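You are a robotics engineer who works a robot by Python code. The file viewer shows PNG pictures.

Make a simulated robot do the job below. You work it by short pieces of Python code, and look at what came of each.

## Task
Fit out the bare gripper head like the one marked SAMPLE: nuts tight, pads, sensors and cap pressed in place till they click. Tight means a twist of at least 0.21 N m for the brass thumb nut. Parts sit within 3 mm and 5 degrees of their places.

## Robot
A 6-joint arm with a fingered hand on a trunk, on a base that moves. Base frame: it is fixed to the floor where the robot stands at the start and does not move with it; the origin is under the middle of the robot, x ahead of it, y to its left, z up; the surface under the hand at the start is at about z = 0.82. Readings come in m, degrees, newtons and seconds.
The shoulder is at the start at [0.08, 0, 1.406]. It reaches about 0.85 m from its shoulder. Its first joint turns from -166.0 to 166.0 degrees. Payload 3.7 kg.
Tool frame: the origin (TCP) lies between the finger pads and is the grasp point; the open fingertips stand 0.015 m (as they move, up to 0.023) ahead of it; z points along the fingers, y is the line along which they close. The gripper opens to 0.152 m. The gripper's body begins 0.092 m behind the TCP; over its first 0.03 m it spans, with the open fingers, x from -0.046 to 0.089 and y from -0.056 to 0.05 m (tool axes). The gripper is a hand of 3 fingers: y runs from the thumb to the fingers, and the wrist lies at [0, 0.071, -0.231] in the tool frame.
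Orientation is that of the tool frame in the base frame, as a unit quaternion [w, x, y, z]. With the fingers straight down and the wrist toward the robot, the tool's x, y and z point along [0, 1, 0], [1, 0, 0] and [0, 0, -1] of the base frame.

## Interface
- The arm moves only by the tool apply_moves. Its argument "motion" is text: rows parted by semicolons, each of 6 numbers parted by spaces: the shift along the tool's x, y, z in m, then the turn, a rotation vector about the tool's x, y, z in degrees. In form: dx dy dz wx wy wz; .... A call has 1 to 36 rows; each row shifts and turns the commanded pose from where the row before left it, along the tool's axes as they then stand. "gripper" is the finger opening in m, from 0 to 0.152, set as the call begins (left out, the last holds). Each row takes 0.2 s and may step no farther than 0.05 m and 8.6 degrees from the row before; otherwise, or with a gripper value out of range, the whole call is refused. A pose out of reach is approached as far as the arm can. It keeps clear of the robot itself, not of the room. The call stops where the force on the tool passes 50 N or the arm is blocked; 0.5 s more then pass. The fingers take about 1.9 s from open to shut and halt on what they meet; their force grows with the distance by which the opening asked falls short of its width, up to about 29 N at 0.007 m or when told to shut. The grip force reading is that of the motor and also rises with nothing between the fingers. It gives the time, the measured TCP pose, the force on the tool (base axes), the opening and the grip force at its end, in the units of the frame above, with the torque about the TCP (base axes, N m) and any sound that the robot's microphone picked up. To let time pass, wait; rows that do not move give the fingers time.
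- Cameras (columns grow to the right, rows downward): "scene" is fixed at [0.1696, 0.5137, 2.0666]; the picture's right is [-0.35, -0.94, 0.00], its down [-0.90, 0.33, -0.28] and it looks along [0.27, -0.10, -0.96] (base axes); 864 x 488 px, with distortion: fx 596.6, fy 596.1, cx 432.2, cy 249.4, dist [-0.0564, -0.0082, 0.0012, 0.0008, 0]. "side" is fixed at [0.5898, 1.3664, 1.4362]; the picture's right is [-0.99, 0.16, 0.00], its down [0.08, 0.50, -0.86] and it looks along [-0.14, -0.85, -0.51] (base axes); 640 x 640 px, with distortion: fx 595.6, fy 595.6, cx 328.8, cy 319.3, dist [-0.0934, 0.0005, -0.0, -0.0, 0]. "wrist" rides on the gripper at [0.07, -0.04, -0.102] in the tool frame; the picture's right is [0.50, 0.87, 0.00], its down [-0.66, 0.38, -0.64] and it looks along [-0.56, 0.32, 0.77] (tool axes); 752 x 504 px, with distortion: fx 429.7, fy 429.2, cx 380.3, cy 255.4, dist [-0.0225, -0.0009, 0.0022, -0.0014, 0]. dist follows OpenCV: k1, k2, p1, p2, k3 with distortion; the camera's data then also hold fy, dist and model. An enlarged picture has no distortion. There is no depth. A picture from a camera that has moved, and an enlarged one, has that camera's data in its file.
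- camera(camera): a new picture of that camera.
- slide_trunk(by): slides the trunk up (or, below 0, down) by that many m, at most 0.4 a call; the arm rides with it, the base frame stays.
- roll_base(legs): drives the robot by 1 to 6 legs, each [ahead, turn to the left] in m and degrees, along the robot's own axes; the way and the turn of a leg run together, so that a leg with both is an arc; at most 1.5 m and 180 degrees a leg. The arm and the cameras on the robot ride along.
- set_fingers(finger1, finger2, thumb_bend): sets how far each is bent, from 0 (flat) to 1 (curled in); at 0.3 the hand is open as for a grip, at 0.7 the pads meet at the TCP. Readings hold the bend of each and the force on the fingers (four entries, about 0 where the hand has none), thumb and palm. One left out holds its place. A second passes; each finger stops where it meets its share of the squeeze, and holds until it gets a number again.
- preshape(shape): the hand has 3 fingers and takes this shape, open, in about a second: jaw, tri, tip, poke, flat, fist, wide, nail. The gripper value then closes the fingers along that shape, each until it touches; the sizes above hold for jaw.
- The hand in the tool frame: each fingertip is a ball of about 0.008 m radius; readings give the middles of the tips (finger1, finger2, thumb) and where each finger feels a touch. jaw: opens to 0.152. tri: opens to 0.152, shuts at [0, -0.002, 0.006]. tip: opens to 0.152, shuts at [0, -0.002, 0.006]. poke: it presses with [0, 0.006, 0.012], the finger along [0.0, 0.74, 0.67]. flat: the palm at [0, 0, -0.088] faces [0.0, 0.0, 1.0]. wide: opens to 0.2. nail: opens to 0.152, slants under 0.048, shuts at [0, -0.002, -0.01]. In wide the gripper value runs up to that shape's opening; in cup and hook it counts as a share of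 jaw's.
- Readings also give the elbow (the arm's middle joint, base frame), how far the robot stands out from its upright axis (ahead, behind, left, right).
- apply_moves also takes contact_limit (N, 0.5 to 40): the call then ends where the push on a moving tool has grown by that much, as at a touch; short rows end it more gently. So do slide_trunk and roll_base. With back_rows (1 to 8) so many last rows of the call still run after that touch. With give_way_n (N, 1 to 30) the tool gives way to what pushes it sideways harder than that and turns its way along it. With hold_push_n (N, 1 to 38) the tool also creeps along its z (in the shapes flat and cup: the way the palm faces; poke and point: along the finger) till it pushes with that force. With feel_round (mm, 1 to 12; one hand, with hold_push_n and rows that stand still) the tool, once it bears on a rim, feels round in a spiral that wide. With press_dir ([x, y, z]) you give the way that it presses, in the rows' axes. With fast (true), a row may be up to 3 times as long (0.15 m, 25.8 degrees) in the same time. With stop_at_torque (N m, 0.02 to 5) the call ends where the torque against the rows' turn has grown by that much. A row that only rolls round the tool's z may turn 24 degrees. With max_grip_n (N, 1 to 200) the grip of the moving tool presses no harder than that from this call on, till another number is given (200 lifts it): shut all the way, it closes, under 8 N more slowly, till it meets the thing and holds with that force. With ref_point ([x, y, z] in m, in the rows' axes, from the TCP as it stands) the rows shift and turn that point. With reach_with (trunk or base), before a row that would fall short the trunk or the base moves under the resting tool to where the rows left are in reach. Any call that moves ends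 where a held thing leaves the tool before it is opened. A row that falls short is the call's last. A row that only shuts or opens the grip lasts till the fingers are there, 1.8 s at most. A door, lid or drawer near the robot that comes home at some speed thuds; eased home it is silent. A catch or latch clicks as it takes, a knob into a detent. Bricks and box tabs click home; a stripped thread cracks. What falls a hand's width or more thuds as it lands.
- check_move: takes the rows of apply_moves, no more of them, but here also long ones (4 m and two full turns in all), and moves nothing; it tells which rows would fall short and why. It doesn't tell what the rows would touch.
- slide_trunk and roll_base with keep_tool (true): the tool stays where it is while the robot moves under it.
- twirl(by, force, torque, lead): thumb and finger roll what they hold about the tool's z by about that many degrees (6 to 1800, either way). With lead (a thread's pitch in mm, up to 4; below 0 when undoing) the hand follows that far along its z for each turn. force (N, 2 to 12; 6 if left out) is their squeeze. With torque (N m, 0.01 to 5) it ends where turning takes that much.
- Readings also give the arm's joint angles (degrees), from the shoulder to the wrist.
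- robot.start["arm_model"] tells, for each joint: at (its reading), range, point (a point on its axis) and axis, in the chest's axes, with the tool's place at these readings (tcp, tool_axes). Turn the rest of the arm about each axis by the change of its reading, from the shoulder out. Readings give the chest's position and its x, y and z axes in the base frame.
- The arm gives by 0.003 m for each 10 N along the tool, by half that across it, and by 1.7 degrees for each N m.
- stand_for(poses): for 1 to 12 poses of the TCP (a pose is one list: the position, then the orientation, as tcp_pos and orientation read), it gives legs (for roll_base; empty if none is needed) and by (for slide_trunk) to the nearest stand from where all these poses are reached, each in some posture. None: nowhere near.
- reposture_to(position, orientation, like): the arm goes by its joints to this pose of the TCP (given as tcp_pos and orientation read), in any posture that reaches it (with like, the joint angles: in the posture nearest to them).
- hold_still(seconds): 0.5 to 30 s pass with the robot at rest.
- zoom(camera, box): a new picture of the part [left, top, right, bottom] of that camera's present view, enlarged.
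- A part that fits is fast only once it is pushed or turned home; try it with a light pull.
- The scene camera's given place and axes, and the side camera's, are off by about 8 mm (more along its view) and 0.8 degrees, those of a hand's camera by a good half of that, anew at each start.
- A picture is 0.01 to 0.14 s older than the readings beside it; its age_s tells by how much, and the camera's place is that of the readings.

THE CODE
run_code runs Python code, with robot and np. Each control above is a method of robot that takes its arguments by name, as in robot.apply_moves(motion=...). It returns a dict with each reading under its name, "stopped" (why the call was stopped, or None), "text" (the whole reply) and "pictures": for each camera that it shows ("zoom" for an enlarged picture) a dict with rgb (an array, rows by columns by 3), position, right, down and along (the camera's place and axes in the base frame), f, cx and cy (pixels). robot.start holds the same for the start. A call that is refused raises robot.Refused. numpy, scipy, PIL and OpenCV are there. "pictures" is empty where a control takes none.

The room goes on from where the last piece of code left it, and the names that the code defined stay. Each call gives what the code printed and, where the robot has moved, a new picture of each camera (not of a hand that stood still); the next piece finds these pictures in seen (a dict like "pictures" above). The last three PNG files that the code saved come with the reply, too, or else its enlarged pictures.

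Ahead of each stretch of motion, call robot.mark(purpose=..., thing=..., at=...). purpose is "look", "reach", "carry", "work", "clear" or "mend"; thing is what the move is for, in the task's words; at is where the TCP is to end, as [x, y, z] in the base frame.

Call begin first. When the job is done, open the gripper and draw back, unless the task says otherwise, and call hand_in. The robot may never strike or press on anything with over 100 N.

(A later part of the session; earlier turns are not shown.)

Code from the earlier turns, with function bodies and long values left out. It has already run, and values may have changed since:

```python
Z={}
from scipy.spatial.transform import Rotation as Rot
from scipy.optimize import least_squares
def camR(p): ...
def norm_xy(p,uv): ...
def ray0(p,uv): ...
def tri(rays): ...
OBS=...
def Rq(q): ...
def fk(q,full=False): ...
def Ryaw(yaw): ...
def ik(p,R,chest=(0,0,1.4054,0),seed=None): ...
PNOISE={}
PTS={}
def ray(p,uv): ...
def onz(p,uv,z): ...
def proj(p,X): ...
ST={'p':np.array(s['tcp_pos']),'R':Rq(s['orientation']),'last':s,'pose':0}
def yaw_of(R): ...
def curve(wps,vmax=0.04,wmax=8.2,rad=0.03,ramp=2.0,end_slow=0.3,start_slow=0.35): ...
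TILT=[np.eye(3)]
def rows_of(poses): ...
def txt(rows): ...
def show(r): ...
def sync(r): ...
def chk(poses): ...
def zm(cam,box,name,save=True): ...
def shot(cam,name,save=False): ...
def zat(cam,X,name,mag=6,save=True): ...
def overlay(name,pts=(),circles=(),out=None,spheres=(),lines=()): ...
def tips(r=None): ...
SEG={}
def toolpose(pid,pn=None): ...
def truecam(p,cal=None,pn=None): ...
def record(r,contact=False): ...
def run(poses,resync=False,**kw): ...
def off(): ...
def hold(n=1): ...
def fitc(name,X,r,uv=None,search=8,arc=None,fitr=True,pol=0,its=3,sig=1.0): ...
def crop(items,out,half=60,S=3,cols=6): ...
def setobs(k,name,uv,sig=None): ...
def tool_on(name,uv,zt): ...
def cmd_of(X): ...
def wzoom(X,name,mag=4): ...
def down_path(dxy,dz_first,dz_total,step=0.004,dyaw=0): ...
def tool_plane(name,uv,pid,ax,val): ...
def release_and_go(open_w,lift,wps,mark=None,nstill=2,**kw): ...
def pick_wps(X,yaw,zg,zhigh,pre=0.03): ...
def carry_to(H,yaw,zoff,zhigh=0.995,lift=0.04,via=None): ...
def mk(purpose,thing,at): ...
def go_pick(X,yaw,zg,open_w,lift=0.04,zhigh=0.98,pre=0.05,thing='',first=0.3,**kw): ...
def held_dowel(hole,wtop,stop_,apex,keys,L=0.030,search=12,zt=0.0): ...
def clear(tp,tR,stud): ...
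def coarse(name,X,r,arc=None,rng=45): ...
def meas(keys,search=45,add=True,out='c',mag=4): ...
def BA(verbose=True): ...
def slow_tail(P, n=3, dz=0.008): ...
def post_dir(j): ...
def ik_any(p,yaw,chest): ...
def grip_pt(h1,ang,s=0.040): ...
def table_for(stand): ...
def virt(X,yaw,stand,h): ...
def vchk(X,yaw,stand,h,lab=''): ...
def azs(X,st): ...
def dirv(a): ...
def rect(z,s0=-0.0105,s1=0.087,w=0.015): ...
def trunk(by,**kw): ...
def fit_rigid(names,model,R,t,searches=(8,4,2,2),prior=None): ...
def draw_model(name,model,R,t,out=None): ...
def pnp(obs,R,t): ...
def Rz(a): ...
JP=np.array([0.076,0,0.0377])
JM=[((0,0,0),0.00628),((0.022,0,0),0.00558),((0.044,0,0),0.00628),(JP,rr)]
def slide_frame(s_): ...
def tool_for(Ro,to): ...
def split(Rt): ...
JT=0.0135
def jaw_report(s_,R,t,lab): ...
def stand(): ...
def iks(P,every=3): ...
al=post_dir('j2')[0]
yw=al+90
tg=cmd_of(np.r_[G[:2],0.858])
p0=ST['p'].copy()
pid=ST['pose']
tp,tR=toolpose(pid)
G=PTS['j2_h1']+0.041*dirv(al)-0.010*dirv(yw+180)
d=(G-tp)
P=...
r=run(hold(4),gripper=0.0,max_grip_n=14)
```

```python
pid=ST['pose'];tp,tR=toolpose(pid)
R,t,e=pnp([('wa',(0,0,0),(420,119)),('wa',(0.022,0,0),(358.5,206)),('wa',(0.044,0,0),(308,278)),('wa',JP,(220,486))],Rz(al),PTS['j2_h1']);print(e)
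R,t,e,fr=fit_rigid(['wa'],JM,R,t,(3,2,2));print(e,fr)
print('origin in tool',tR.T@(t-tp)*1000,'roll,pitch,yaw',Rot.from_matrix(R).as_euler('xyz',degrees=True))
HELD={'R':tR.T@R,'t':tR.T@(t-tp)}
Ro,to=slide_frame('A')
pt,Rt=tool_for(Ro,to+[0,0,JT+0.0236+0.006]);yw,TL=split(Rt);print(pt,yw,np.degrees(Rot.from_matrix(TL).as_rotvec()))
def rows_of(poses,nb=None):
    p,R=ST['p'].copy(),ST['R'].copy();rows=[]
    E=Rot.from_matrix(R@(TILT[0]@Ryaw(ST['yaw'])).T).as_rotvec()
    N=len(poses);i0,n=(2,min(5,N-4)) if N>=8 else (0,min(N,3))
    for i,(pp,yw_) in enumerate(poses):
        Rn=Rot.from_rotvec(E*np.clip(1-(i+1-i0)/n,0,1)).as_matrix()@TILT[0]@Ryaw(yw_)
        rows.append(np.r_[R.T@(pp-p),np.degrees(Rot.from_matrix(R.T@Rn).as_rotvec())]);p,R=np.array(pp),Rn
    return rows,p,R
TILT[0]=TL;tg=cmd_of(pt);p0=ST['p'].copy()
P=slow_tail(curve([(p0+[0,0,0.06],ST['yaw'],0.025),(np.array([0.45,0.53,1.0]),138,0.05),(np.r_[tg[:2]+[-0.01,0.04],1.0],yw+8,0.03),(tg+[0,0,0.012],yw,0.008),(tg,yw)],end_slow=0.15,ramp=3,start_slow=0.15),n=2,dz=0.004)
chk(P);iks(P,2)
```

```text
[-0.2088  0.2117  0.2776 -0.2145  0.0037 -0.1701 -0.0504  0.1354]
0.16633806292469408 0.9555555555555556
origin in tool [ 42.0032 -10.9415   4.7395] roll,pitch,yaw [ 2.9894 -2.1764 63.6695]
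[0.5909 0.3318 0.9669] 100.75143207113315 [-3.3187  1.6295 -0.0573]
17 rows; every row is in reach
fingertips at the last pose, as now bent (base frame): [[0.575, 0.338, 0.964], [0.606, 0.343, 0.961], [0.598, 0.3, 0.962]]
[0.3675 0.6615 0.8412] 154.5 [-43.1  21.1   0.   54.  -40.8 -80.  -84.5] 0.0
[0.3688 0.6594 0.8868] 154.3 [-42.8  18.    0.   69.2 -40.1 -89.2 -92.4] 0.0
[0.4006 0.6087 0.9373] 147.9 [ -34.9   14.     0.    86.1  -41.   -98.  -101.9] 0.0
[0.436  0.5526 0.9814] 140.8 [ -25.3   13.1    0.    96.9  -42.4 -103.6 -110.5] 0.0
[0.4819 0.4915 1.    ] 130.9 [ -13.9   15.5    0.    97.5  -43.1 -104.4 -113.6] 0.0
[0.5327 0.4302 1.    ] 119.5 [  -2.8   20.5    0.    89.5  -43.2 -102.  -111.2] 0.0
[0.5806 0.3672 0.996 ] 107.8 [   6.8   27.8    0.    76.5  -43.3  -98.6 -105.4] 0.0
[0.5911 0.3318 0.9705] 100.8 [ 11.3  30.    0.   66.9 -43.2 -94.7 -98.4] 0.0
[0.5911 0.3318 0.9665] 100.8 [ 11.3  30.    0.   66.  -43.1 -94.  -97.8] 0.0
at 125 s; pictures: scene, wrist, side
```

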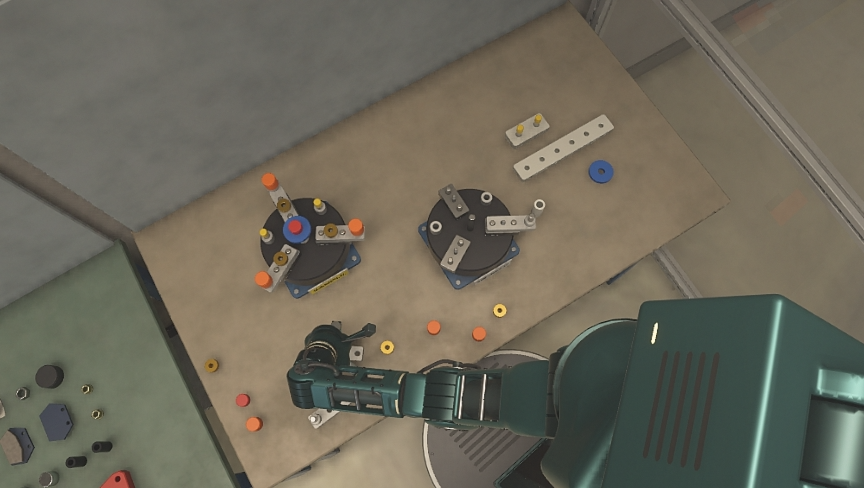

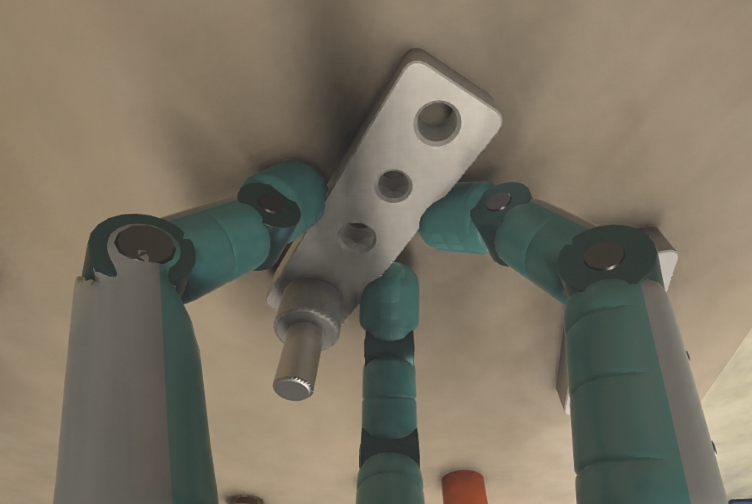

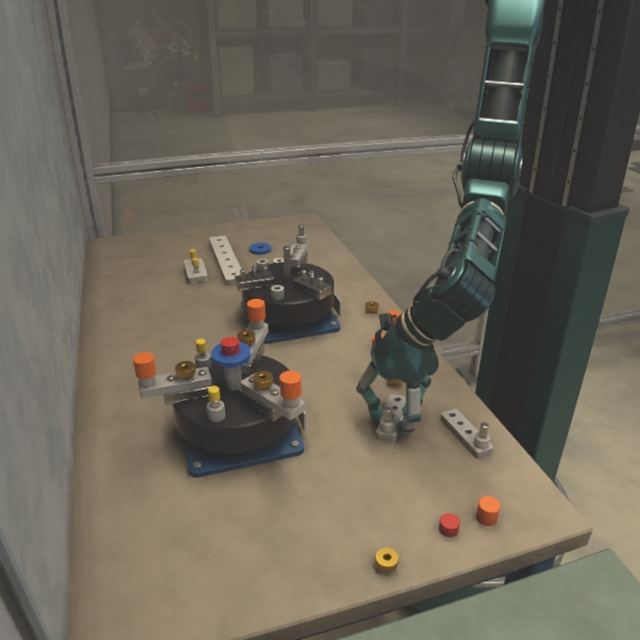

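```python
nm=[n for n in Z if n.endswith('_j2_h2')][-1];pidh=Z[nm]['pose']
Z['wh']=dict(seen_prev) if False else None
# hover view of the same jaw, lying flat: use the two hole zooms
for n in [n for n in Z if n and Z[n] is not None and n.startswith(f'w{pidh}_j2')]:
    print(n)
del Z['wh']
R1,t1,e,fr=fit_rigid(['wa'],JM[:3],R,t,(3,2,2));print('holes only',tR.T@(t1-tp)*1000,Rot.from_matrix(R1).as_euler('xyz',degrees=True),e,fr)
for dz in (-0.001,0.001):
    M=JM[:3]+[(JP+[0,0,dz],0.005)];R1,t1,e,fr=fit_rigid(['wa'],M,R,t,(5,3,2,2));print(dz,tR.T@(t1-tp)*1000,Rot.from_matrix(R1).as_euler('xyz',degrees=True),e,fr)
p=zat('side',tp+[0,0,0.005],'sa');draw_model('sa',JM,R,t);draw_model('wa',JM,R,t)
print(PTS['j2_pin']-PTS['j2_h1'],np.linalg.norm((PTS['j2_pin']-PTS['j2_h1'])[:2]))
```

```text
w45_j2_h1
w45_j2_h2
holes only [ 42.5406 -11.5343   2.8896] [ 0.5756 -0.5581 64.1557] 0.07151989930593614 0.9851851851851852
-0.001 [ 42.1391 -11.0063   4.5234] [ 2.9181 -3.0604 63.3903] 0.20673324353815775 0.9805555555555555
0.001 [ 42.3847 -11.4419   3.1895] [ 3.1132 -0.0191 64.2147] 0.08125170174815612 0.9722222222222222
[0.0323 0.0682 0.0377] 0.07547967925030631
at 125 s; pictures: sa.png, sa_o.png, wa_o.png
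```

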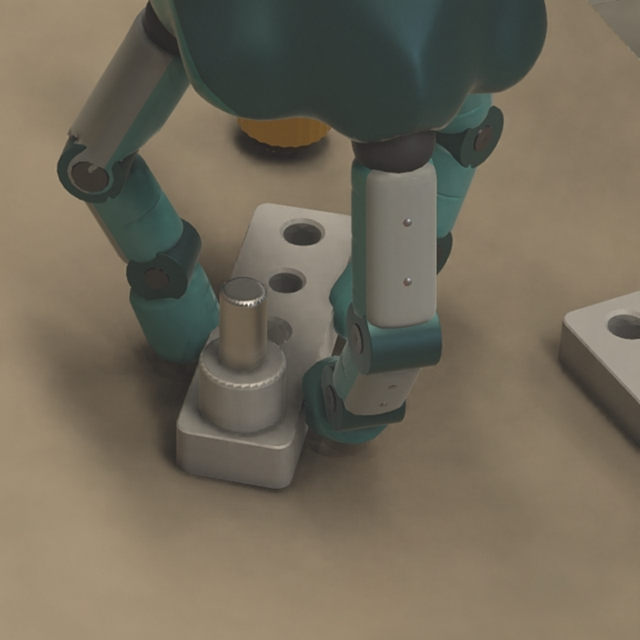

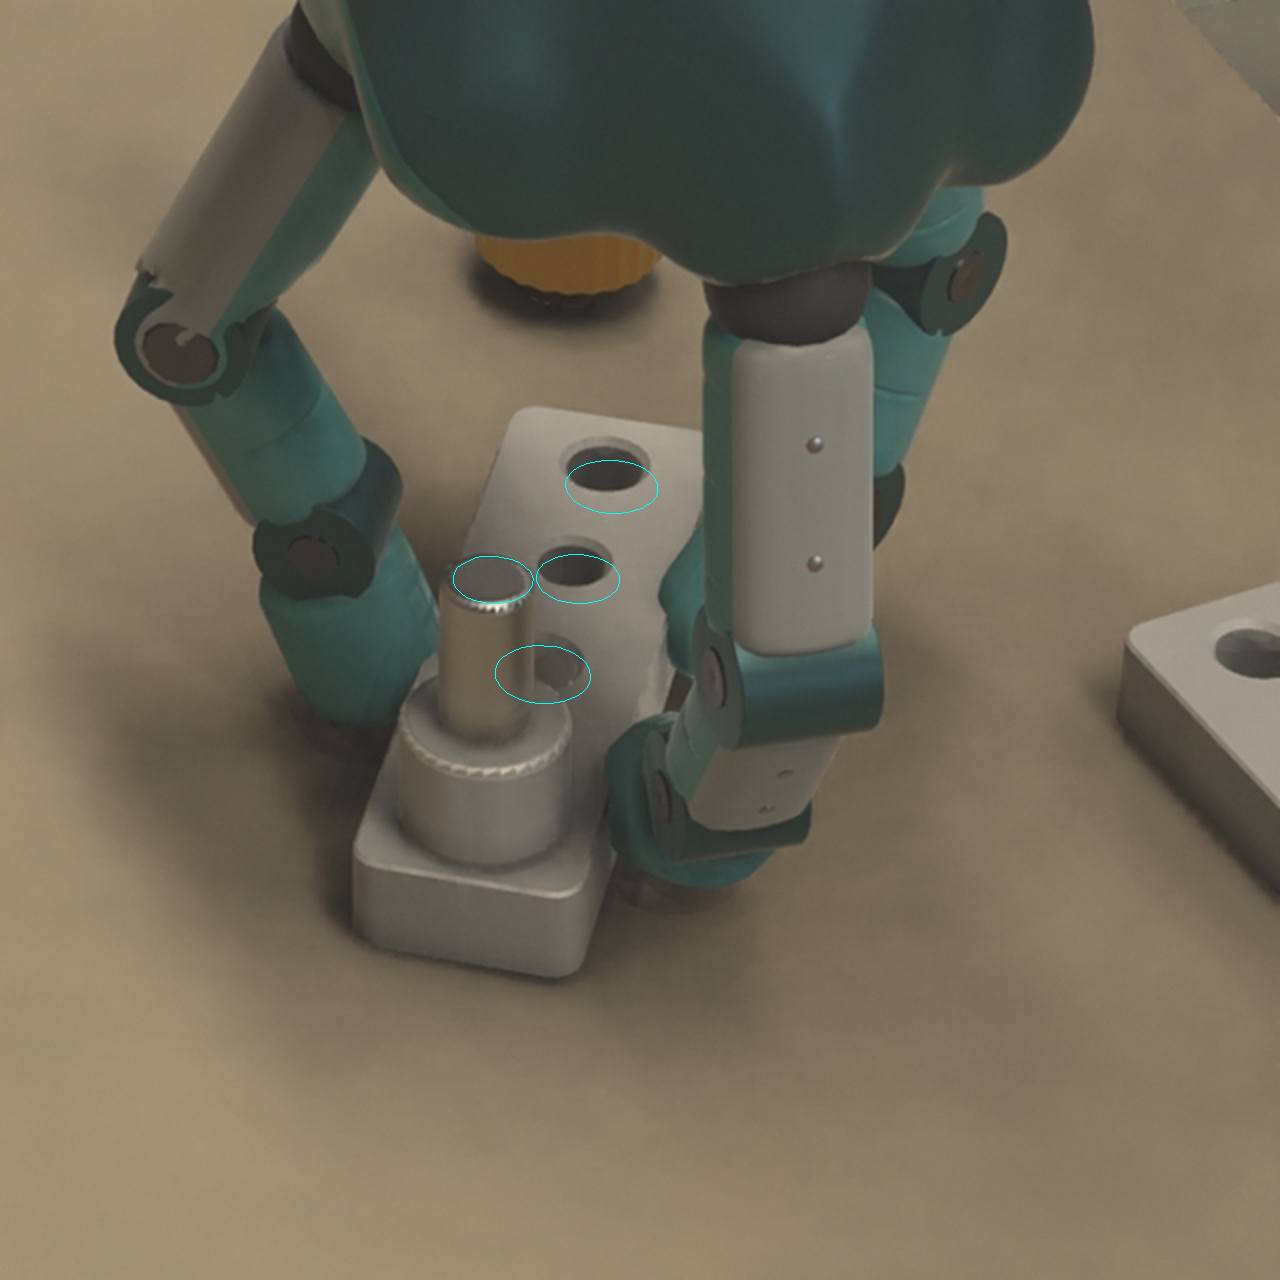

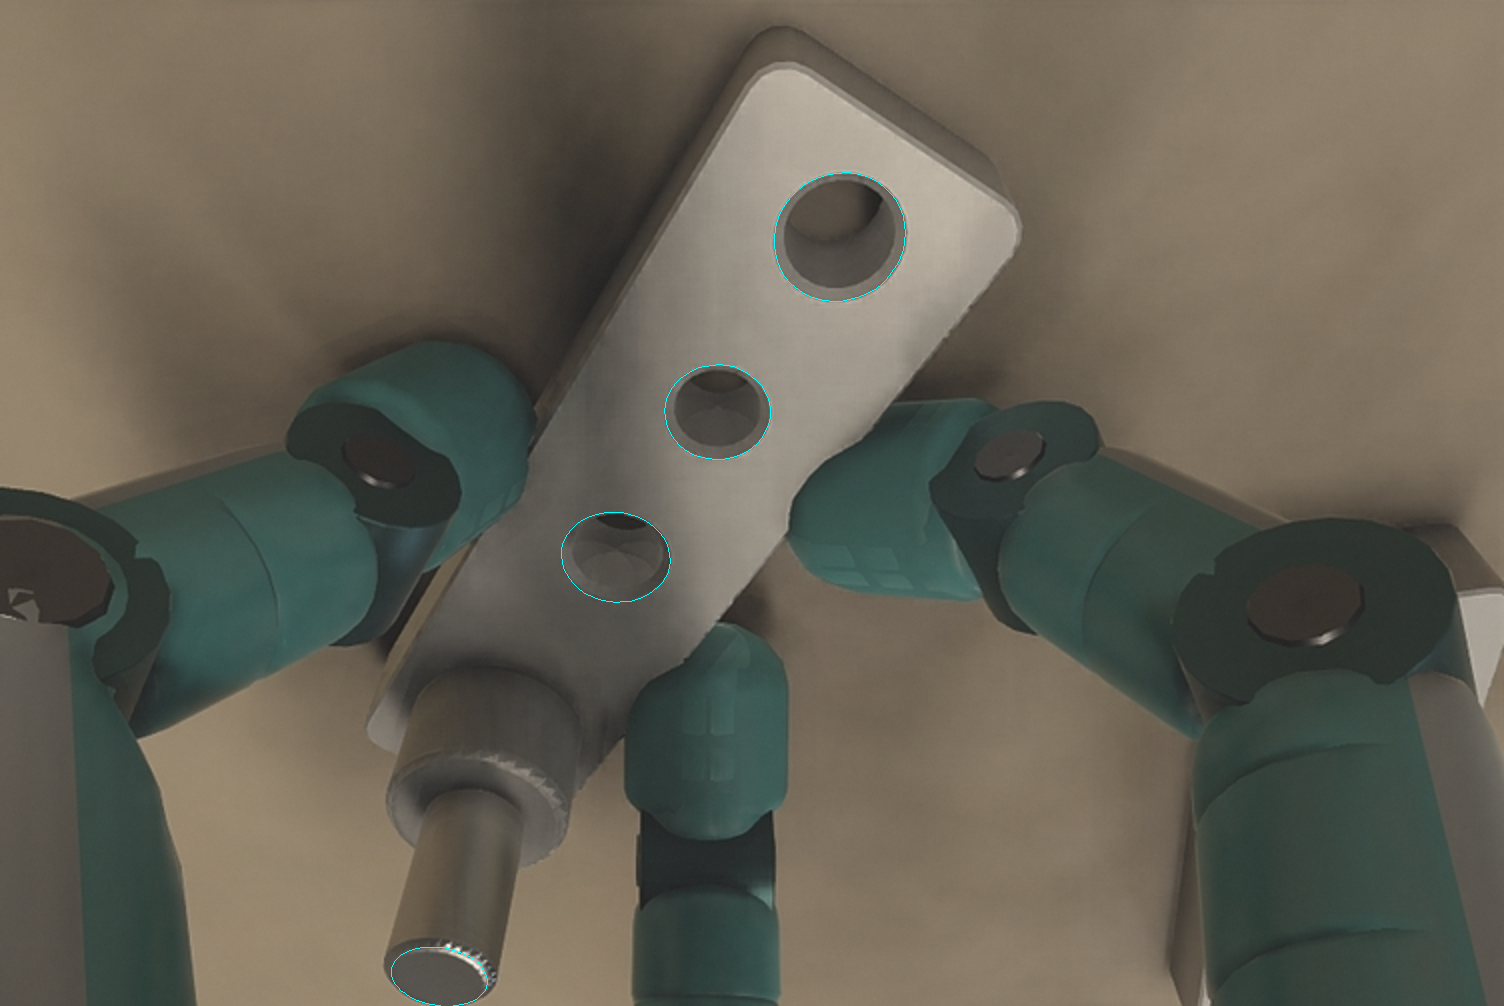

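```python
JP=np.array([0.076,0,0.038]);JM=JM[:3]+[(JP,0.0048)]
def pnp2(obs,R,t):
    """wrist and fixed views together; a small free shift stands for the hand's own place error"""
    def f(x):
        Rn=Rot.from_rotvec(x[3:6]/50).as_matrix()@R
        return np.concatenate([(proj(n,Rn@np.array(X)+t+x[:3]/1000+(0 if Z[n]['cam']=='wrist' else x[6:]/1000))-uv)/s for n,X,uv,s in obs]+[x[6:]/0.7])
    s_=least_squares(f,np.zeros(9));return Rot.from_rotvec(s_.x[3:6]/50).as_matrix()@R,t+s_.x[:3]/1000,s_.x[6:]/1000,s_.fun
R1,t1,e,fr=fit_rigid(['wa'],JM[:3],R,t,(3,2,2))
wobs=[('wa',m[0],proj('wa',R1@np.array(m[0])+t1),0.15) for m in JM[:3]]
R,t,sh,e=pnp2(wobs+[('wa',JP,(219.5,489),1.0),('sa',JM[0][0],(302.5,232),0.7),('sa',JM[1][0],(287,280),0.7),('sa',JP,(243,290),0.7)],R1,t1);print(e,sh*1000)
print('origin in tool',tR.T@(t-tp)*1000,'roll,pitch,yaw',Rot.from_matrix(R).as_euler('xyz',degrees=True))
HELD={'R':tR.T@R,'t':tR.T@(t-tp)}
pt,Rt=tool_for(Ro,to+[0,0,JT+0.0236+0.007]);yw,TL=split(Rt);print(pt,yw,np.degrees(Rot.from_matrix(TL).as_rotvec()))
TILT[0]=TL;tg=cmd_of(pt);p0=ST['p'].copy()
P=slow_tail(curve([(p0+[0,0,0.06],ST['yaw'],0.025),(np.array([0.45,0.53,1.0]),138,0.05),(np.r_[tg[:2]+[-0.01,0.04],1.0],yw+8,0.03),(tg+[0,0,0.012],yw,0.008),(tg,yw)],end_slow=0.15,ramp=3,start_slow=0.15),n=2,dz=0.004)
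mk('carry','jaw 2 to the far slide',pt-[0,0,0.03])
r=run(P)
p=zm('wrist',[250,40,560,410],'wa');p=zat('side',ST['p']+[0,0,-0.01],'sa');p=zat('scene',ST['p']+[0,0.0,-0.02],'sb')
```

```text
[ 0.152  -0.0625 -0.3712  0.5847  0.4817 -0.7106 -1.706   0.8547 -0.0039 -0.0444 -1.086   0.6446  1.1529 -0.3917  0.4752 -0.5055  0.5264] [ 0.3327 -0.3539  0.3685]
origin in tool [ 42.7388 -11.7477   2.2368] roll,pitch,yaw [ 3.1559 -0.0022 64.3361]
[0.5916 0.3322 0.9669] 100.08454848149869 [-3.1092 -0.5406 -0.0003]
t=129.3 pos=[0.5936 0.3317 0.9668] d_cmd=[ 1.8643 -0.505   0.2469] yaw=100.21 tilt=[ 0.63 -3.16] F=[1.1, -0.1, -1.1] T=[0.03, 0.03, -0.06] w=0.0396 gf=14.2 ff=[6.9, 9.6, 0.0, 0.1, 16.5, 0.0] q=[11.1, 28.6, 0.0, 68.3, -43.4, -93.5, -96.4] h=1.4782 stop=None
   >> ['touch: [[0.0163, 0.0044, 0.0038], [-0.0161, 0.0031, 0.0064], [0.0002, -0.0257, 0.006]]', "joints allow a turn about the tool's z of: [270.0, -70.0]"]
at 129 s; pictures: scene, wrist, side, wa.png, sa.png, sb.png
```

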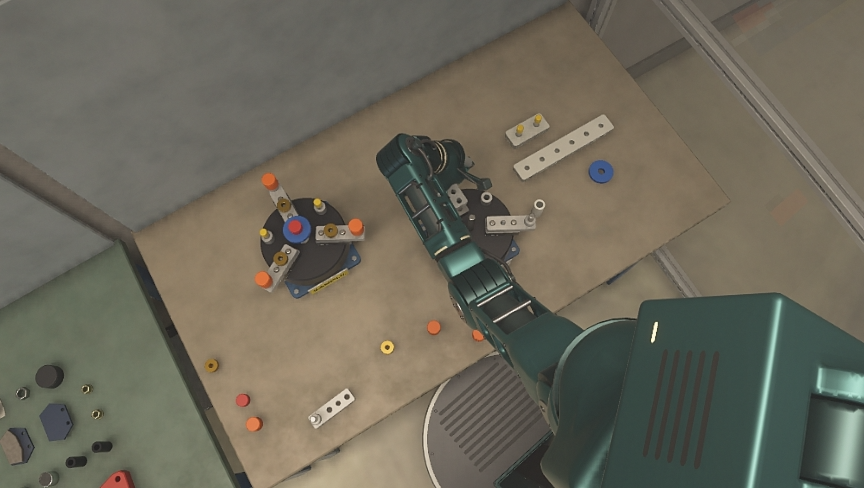

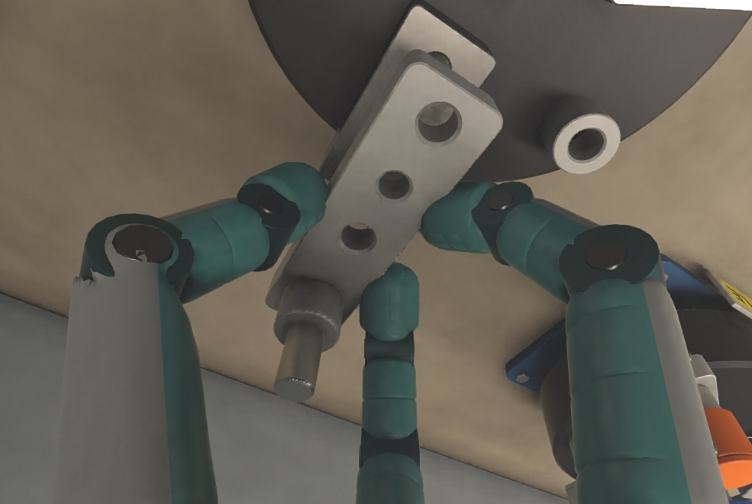

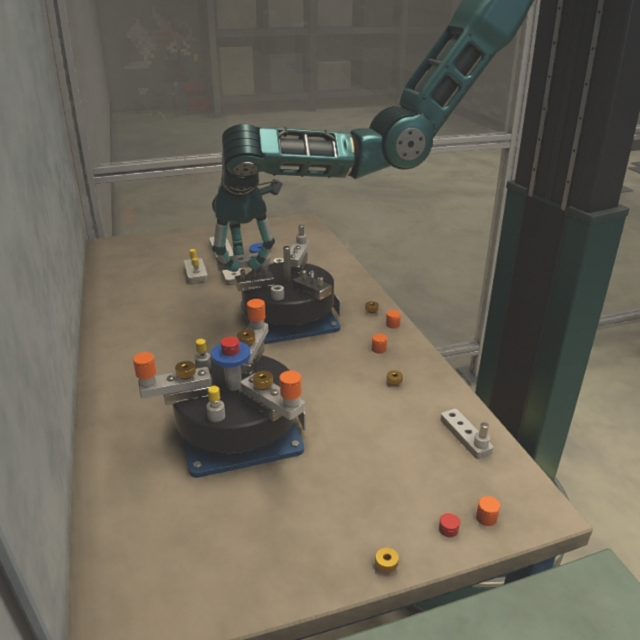

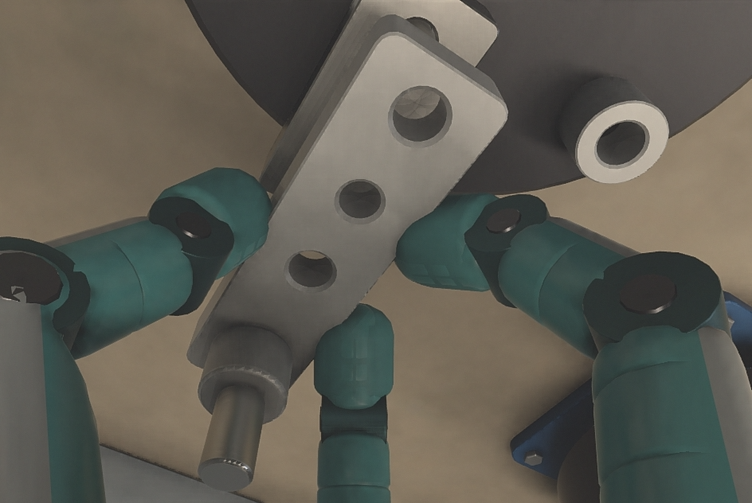

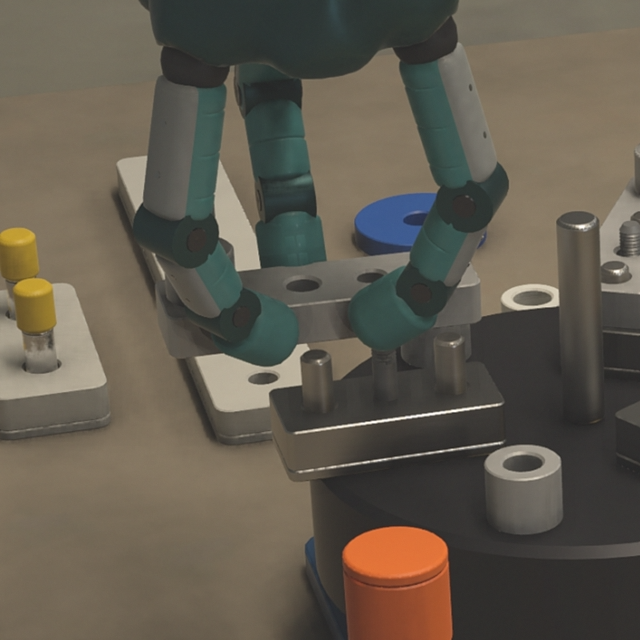

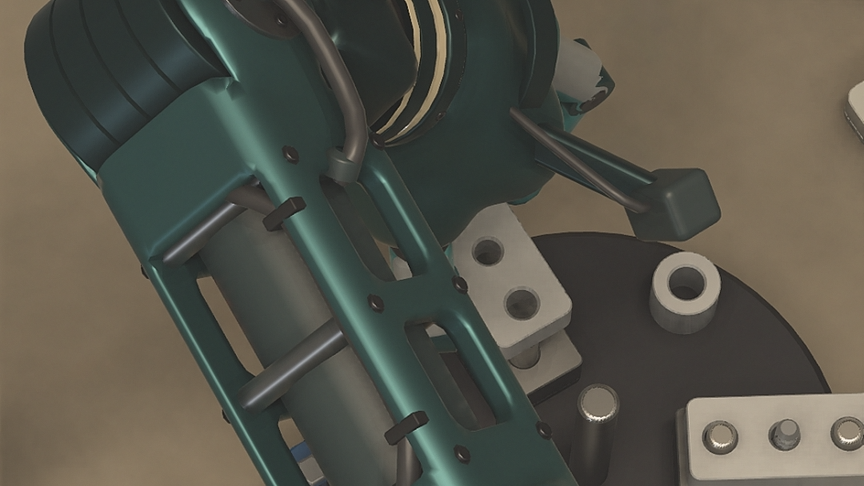

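```python
pid=ST['pose'];meas(['S2'],search=40);BA(False);print(PNOISE[pid][:3]*1000)
tp,tR=toolpose(pid)
R1,t1,e,fr=fit_rigid(['wa'],JM[:3],tR@HELD['R'],tp+tR@HELD['t'],(4,2,2));print(e,fr)
wobs=[('wa',m[0],proj('wa',R1@np.array(m[0])+t1),0.15) for m in JM[:3]]
R,t,sh,e=pnp2(wobs+[('wa',JP,(225,476),1.0),('sa',JM[2][0],(303.5,283.5),0.7),('sb',JM[0][0],(521.5,304),0.5),('sb',JM[1][0],(487.5,251.5),0.5)],R1,t1);print(e,sh*1000)
jaw_report('A',R,t,'wrist');jaw_report('A',R,t+sh,'fixed')
draw_model('sa',JM,R,t+sh);draw_model('sb',JM,R,t+sh)
```

```text
S2 d [-2.18  0.14  0.  ] dia 23.05 rms 0.18 in 0.92
[ 1.8985 -0.1523  0.4444]
0.05953007136145639 1.0
[-0.1267  0.1837  0.0349 -0.0611  0.2202 -0.3362 -0.4076  1.1411 -1.0485 -0.265   0.0686  0.2006  0.2463  0.4769 -0.3709  0.6635  0.0184] [-0.2597  0.4644  0.0129]
wrist underside at stud hole (along,left,up) mm [ 2.81 -0.2  29.81] rpy [-0.83 -0.88 -0.43]
fixed underside at stud hole (along,left,up) mm [ 2.64  0.3  29.82] rpy [-0.83 -0.88 -0.43]
at 129 s; pictures: c.png, sa_o.png, sb_o.png
```

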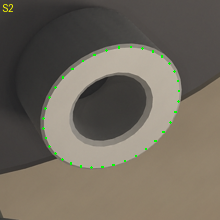

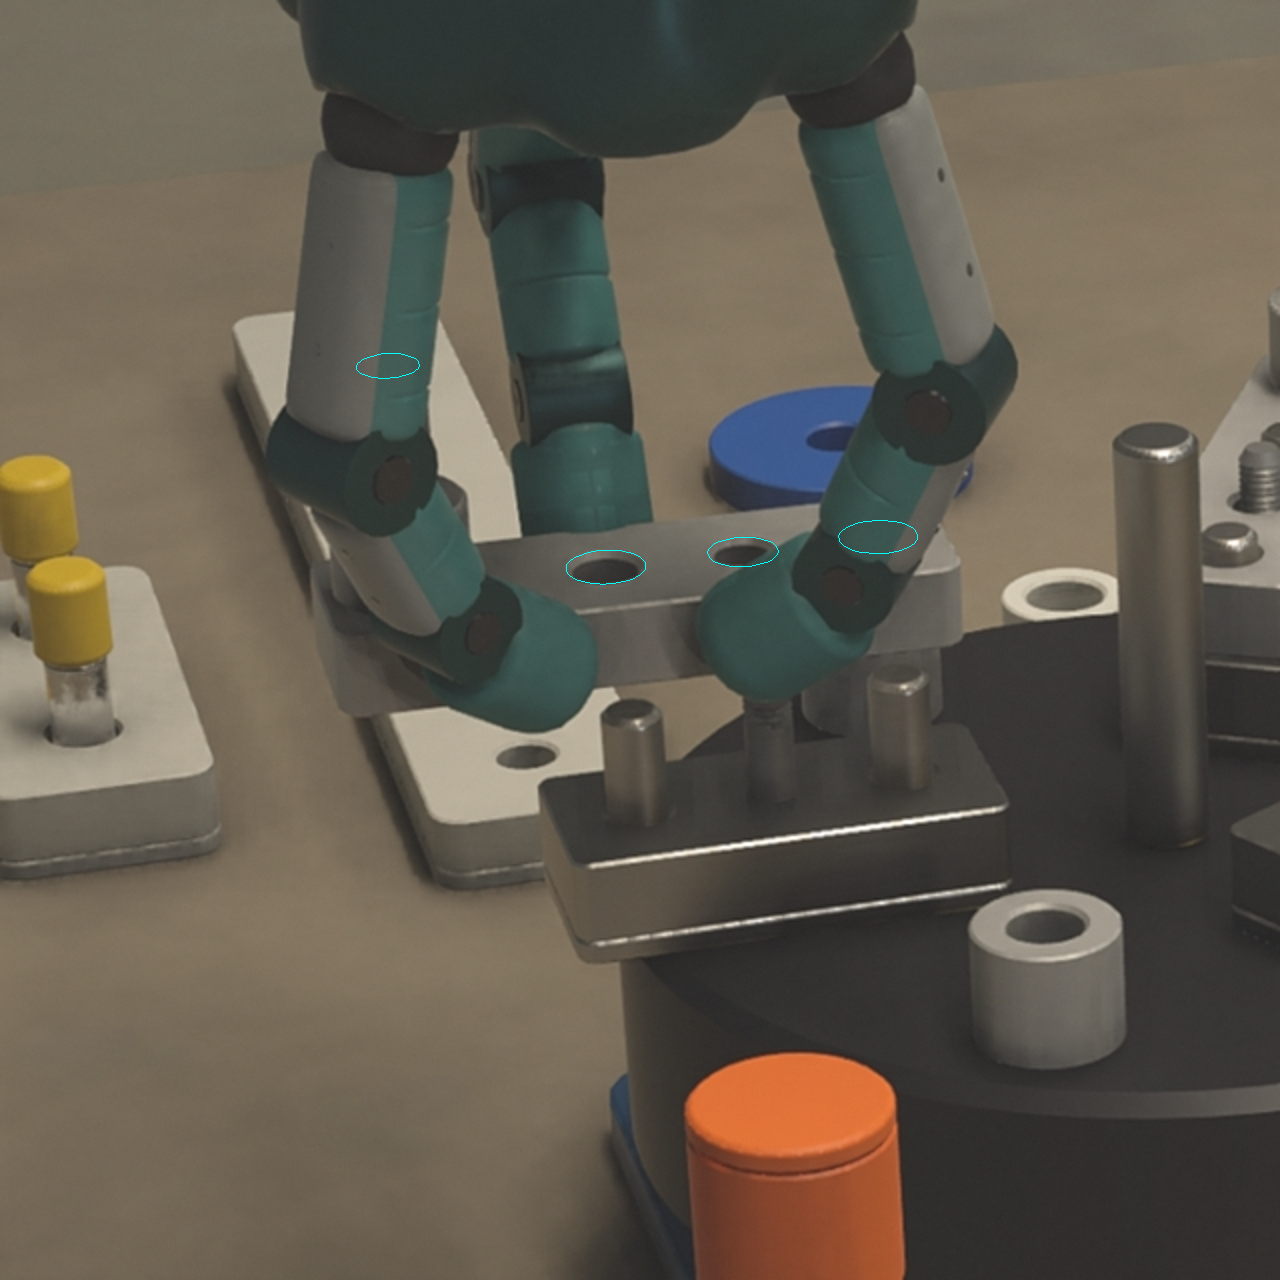

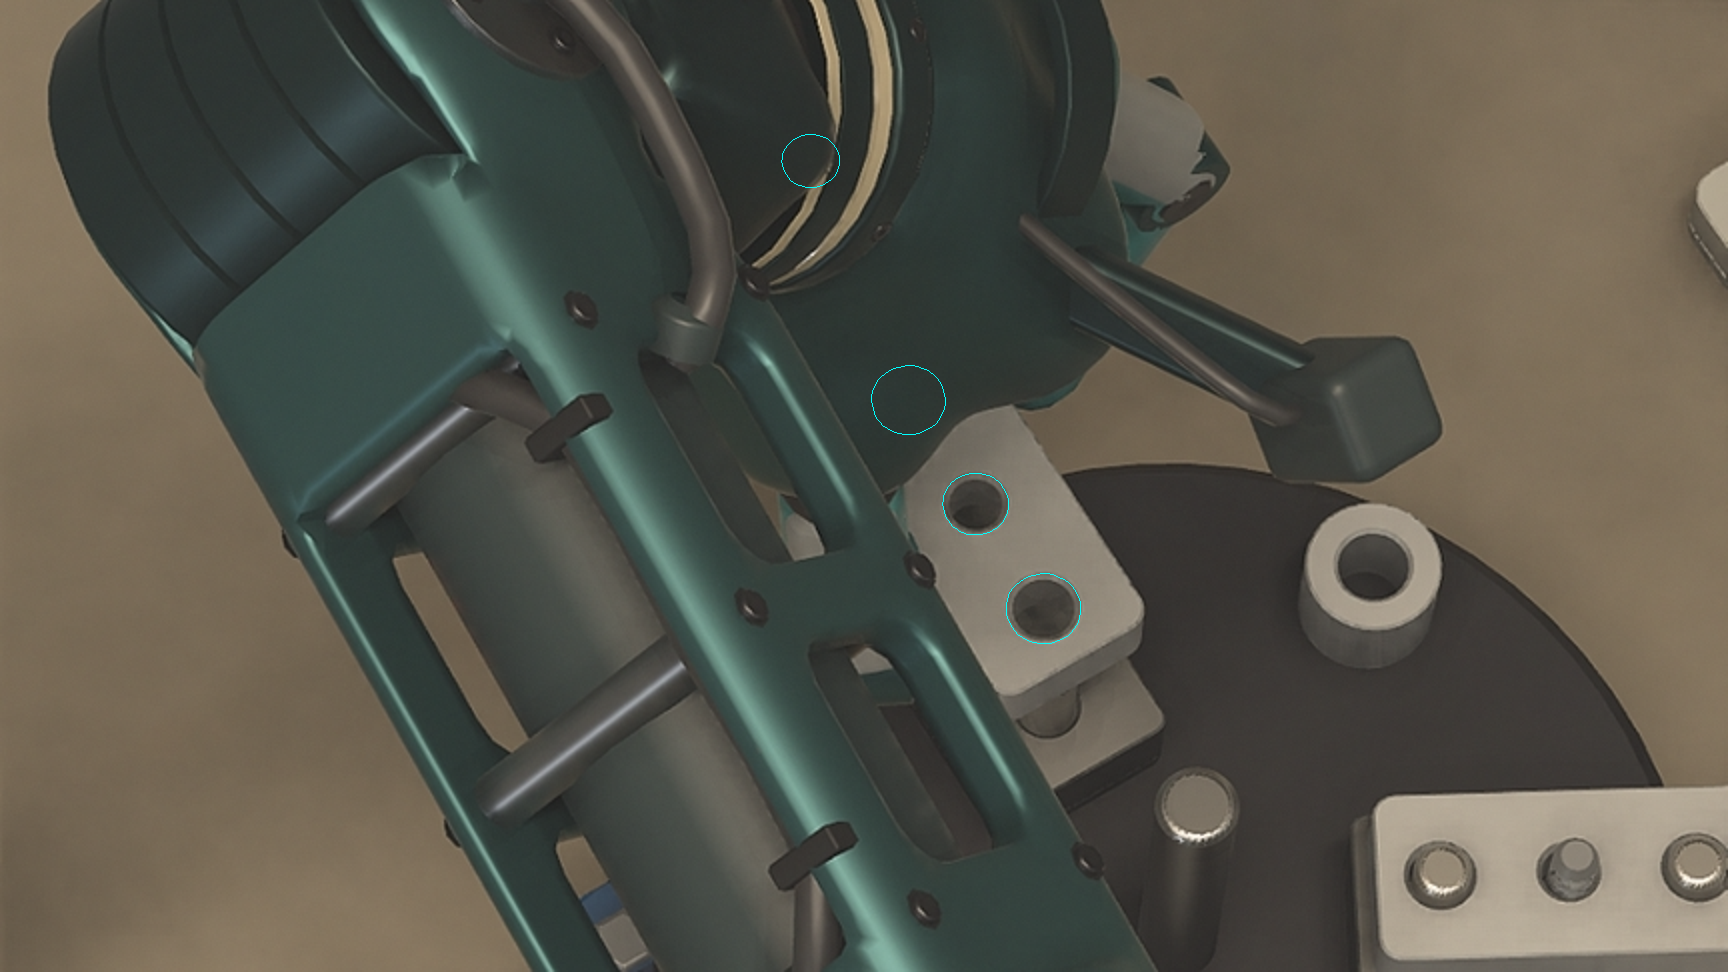

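```python
Ro,to=slide_frame('A')
mk('work','jaw 2 onto its stud and dowels',pt-[0,0,0.03])
HELD={'R':tR.T@R,'t':tR.T@(t-tp)}
TILT[0]=Rot.from_rotvec(Ro@np.radians([0.5,0.6,0])).as_matrix()@TILT[0]
r=run(down_path(Ro@np.array([-0.0022,-0.0001,0]),0.004,0.004,step=0.0014,dyaw=0.4),contact_limit=5)
pid=ST['pose'];meas(['S2'],search=40);BA(False);print(PNOISE[pid][:3]*1000);tp,tR=toolpose(pid)
R,t=tR@HELD['R'],tp+tR@HELD['t'];jaw_report('A',R,t,'wrist')
p=zat('scene',ST['p']+[0,0.0,-0.02],'sb');it=[];dd=[]
for m in JM[:2]:
    X0=R@np.array(m[0])+t;X,rr,uv,e,fr=fitc('sb',X0,m[1],search=3);print((X-X0)*1000,rr,e,fr);dd.append(X-X0);it.append(('sb',X,rr,''))
crop(it,'c');t2=t+np.mean(dd,0);jaw_report('A',R,t2,'scene')
e=(R@np.array([0.022,0,-JT])+(t+t2)/2)-(to+Ro@np.array([0.022,0,0]));print(e*1000)
if np.linalg.norm(e[:2])<0.0009:
    r=run(down_path(-e[:2]*0.8,0.002,e[2]+0.001,step=0.0035),contact_limit=6)
p=zat('side',ST['p']+[0,0,-0.005],'sa')
```

```text
t=130.4 pos=[0.5912 0.3322 0.964 ] d_cmd=[1.6144 0.4716 1.4469] yaw=100.80 tilt=[-0.13 -2.31] F=[-0.5, 0.2, -0.9] T=[0.04, 0.02, 0.0] w=0.0396 gf=13.9 ff=[6.9, 9.5, 0.1, 0.0, 16.5, 0.0] q=[11.5, 28.4, 0.0, 68.3, -42.4, -93.1, -97.2] h=1.4782 stop=None
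   >> ['touch: [[0.0163, 0.0042, 0.0039], [-0.0162, 0.0031, 0.0064], [-0.0003, -0.0263, 0.0051]]', "joints allow a turn about the tool's z of: [120.0, -70.0]"]
S2 d [-0.55 -0.81  0.  ] dia 22.88 rms 0.2 in 0.95
[1.3269 0.2303 1.0721]
wrist underside at stud hole (along,left,up) mm [ 0.    0.2  26.51] rpy [-0.1  -0.25  0.07]
[-0.4977  0.4485  0.    ] 0.00548462570010875 0.36161705015545753 0.9166666666666666
[-0.531   0.3756  0.    ] 0.004829415434348729 0.2814453074115254 0.8666666666666667
scene underside at stud hole (along,left,up) mm [-0.43  0.69 26.51] rpy [-0.1  -0.25  0.07]
[-0.2529  0.4141 26.5088]
t=132.7 pos=[0.5914 0.3317 0.9365] d_cmd=[1.6121 0.3028 1.4557] yaw=100.69 tilt=[-0.01 -2.3 ] F=[0.5, 0.0, 2.6] T=[0.0, -0.04, -0.03] w=0.0401 gf=14.1 ff=[7.1, 10.0, 0.1, 0.0, 17.1, 0.0] q=[11.6, 28.9, 0.0, 61.6, -42.4, -88.5, -93.0] h=1.4782 stop=None
   >> ['touch: [[0.0172, 0.0037, 0.0037], [-0.0166, 0.0031, 0.0054], [-0.0004, -0.0262, 0.0058]]', "joints allow a turn about the tool's z of: [50.0, -70.0]"]
at 133 s; pictures: scene, wrist, side, sb.png, c.png, sa.png
```

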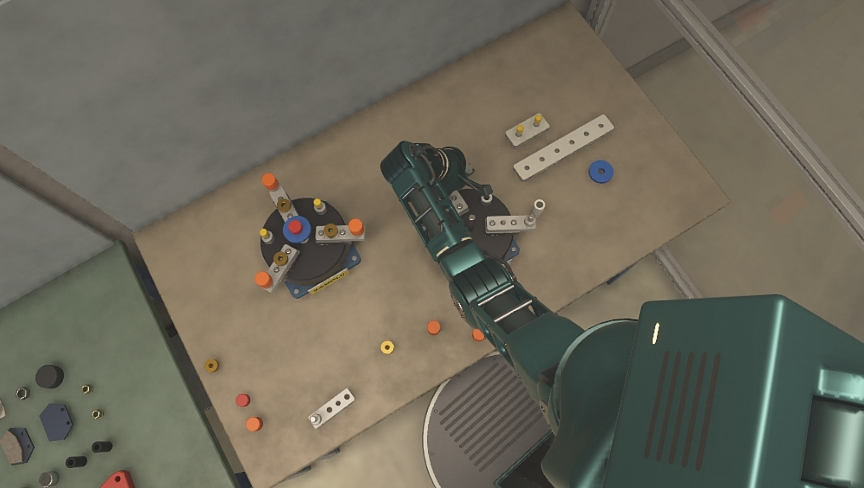

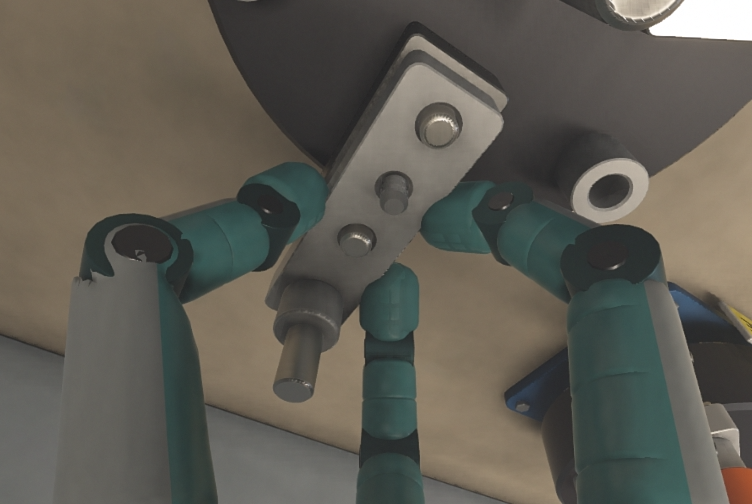

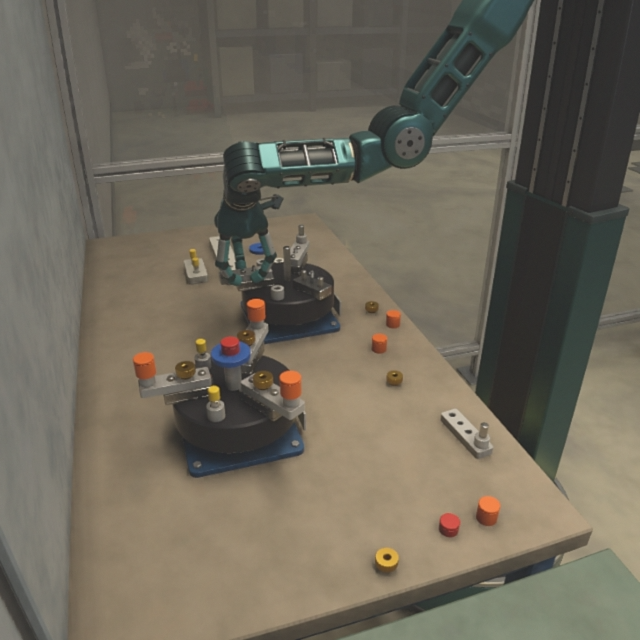

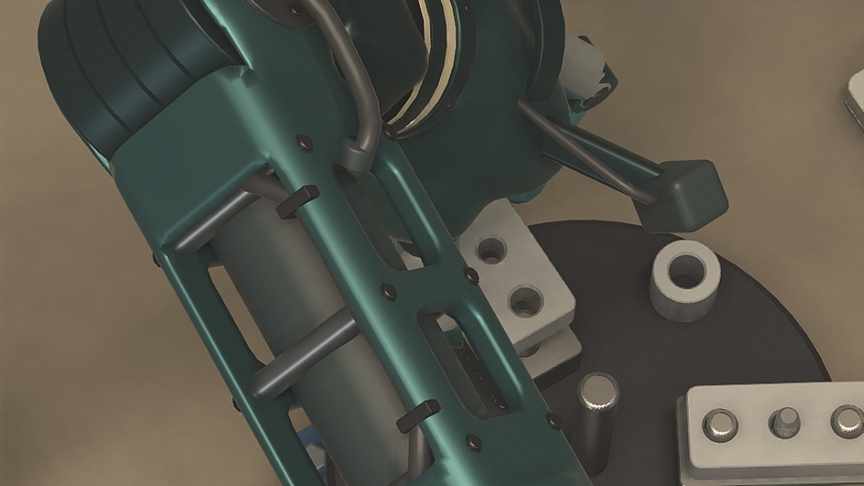

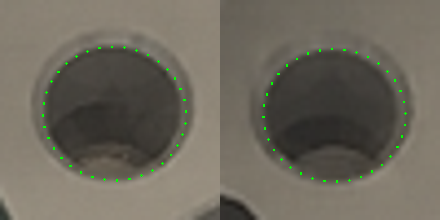

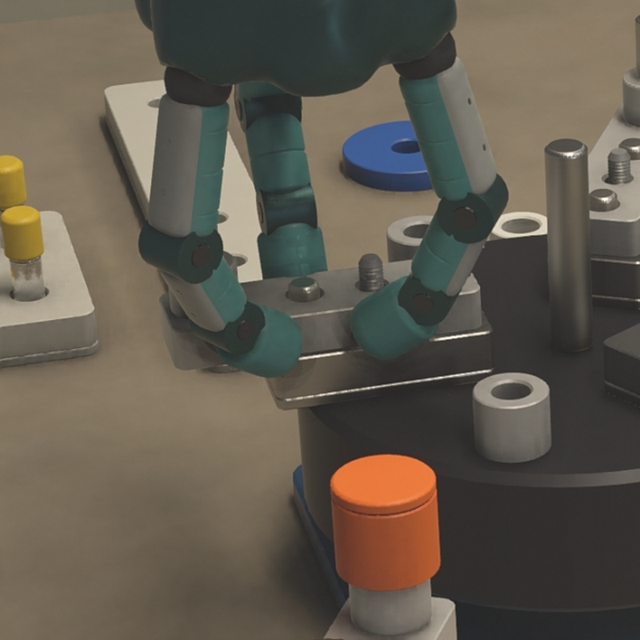

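```python
mk('clear','jaw 2',ST['p']+[0,0,0.06]);r=run(hold(1),gripper=0.062)
TILT[0]=np.eye(3);p0=ST['p'].copy()
al=post_dir('j3')[0];yw=al+30
G=PTS['j3_h1']+0.041*dirv(al)-0.010*dirv(yw+60)
tg=cmd_of(np.r_[G[:2],0.858])
P=slow_tail(curve([(p0+[0,0,0.07],ST['yaw'],0.015),(np.array([0.45,0.49,1.0]),122,0.06),(np.r_[tg[:2],0.915],yw,0.03),(tg,yw)],end_slow=0.3,start_slow=0.2,ramp=3));chk(P);iks(P,2)
Ro,to=slide_frame('C');G2=to+0.041*Ro[:,0]-0.012*dirv(129.7+90)
for z in (0.937,0.97,1.0): print(ik_any(np.r_[G2[:2],z],159.7,stand()))
```

```text
t=134.1 pos=[0.5908 0.3308 0.9346] d_cmd=[ 1.0121 -0.5972 -0.4443] yaw=100.69 tilt=[-0.13 -2.31] F=[-0.6, 0.9, 0.3] T=[-0.06, -0.03, 0.0] w=0.062 gf=0.2 ff=[0.0, 0.1, 0.0, 0.0, 0.1, 0.0] q=[11.6, 28.8, 0.0, 61.4, -42.4, -88.3, -92.9] h=1.4782 stop=None
   >> ['mean force: [-0.15, 0.22, 0.77]', "joints allow a turn about the tool's z of: [50.0, -70.0]"]
22 rows; every row is in reach
fingertips at the last pose, as now bent (base frame): [[0.246, 0.698, 0.852], [0.293, 0.746, 0.852], [0.311, 0.681, 0.852]]
[0.5898 0.3314 0.9427] 100.5 [ 12.9  28.3   0.   64.8 -39.9 -89.6 -95.3] 0.0
[0.5898 0.3314 0.9889] 100.5 [  12.9   28.4    0.    74.7  -40.2  -97.2 -101.7] 0.0
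[0.546  0.381  1.0035] 107.2 [   5.5   21.2    0.    89.9  -41.3 -103.7 -106.6] 0.0
[0.4952 0.4387 1.0016] 115.0 [  -4.8   14.7    0.    99.6  -42.4 -107.6 -107. ] 0.0
[0.4457 0.4969 0.9947] 121.8 [ -16.7   10.7    0.   103.6  -43.3 -110.8 -103.5] 0.0
[0.4001 0.5554 0.9747] 125.9 [ -28.9    9.9    0.   100.3  -43.  -112.9  -94.5] 0.0
[0.3556 0.6139 0.9522] 129.5 [ -40.4   12.     0.    92.4  -41.3 -113.8  -84.1] 0.0
[0.3111 0.6723 0.9296] 133.0 [ -50.5   17.     0.    80.3  -38.5 -112.4  -73.8] 0.0
[0.2824 0.71   0.8894] 135.3 [ -56.1   22.7    0.    62.5  -35.2 -104.7  -63.3] 0.0
[0.2823 0.7101 0.8654] 135.3 [-56.1  24.2   0.   54.5 -34.4 -99.4 -59.6] 0.0
[0.2823 0.7101 0.8589] 135.3 [-56.1  24.8   0.   52.  -34.2 -97.9 -58.5] 0.0
[0.2823 0.7101 0.8574] 135.3 [-56.1  25.    0.   51.4 -34.2 -97.5 -58.2] 0.0
(array([   8.4293,   -3.2378,    0.    ,  107.86  ,  -20.5379,  -70.1097, -148.1012]), np.float64(4.5182914798039877e-13), np.float64(155.22168443536168))
(array([   8.4296,   -2.2161,    0.    ,  114.0541,  -19.7992,  -76.8839, -150.6954]), np.float64(1.8409808900272461e-13), np.float64(155.22168443536168))
(array([   8.4298,   -0.6663,    0.    ,  119.1722,  -19.4048,  -83.1658, -152.9664]), np.float64(2.2163825888032066e-13), np.float64(155.22168443536168))
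at 134 s; pictures: scene, wrist, side
```

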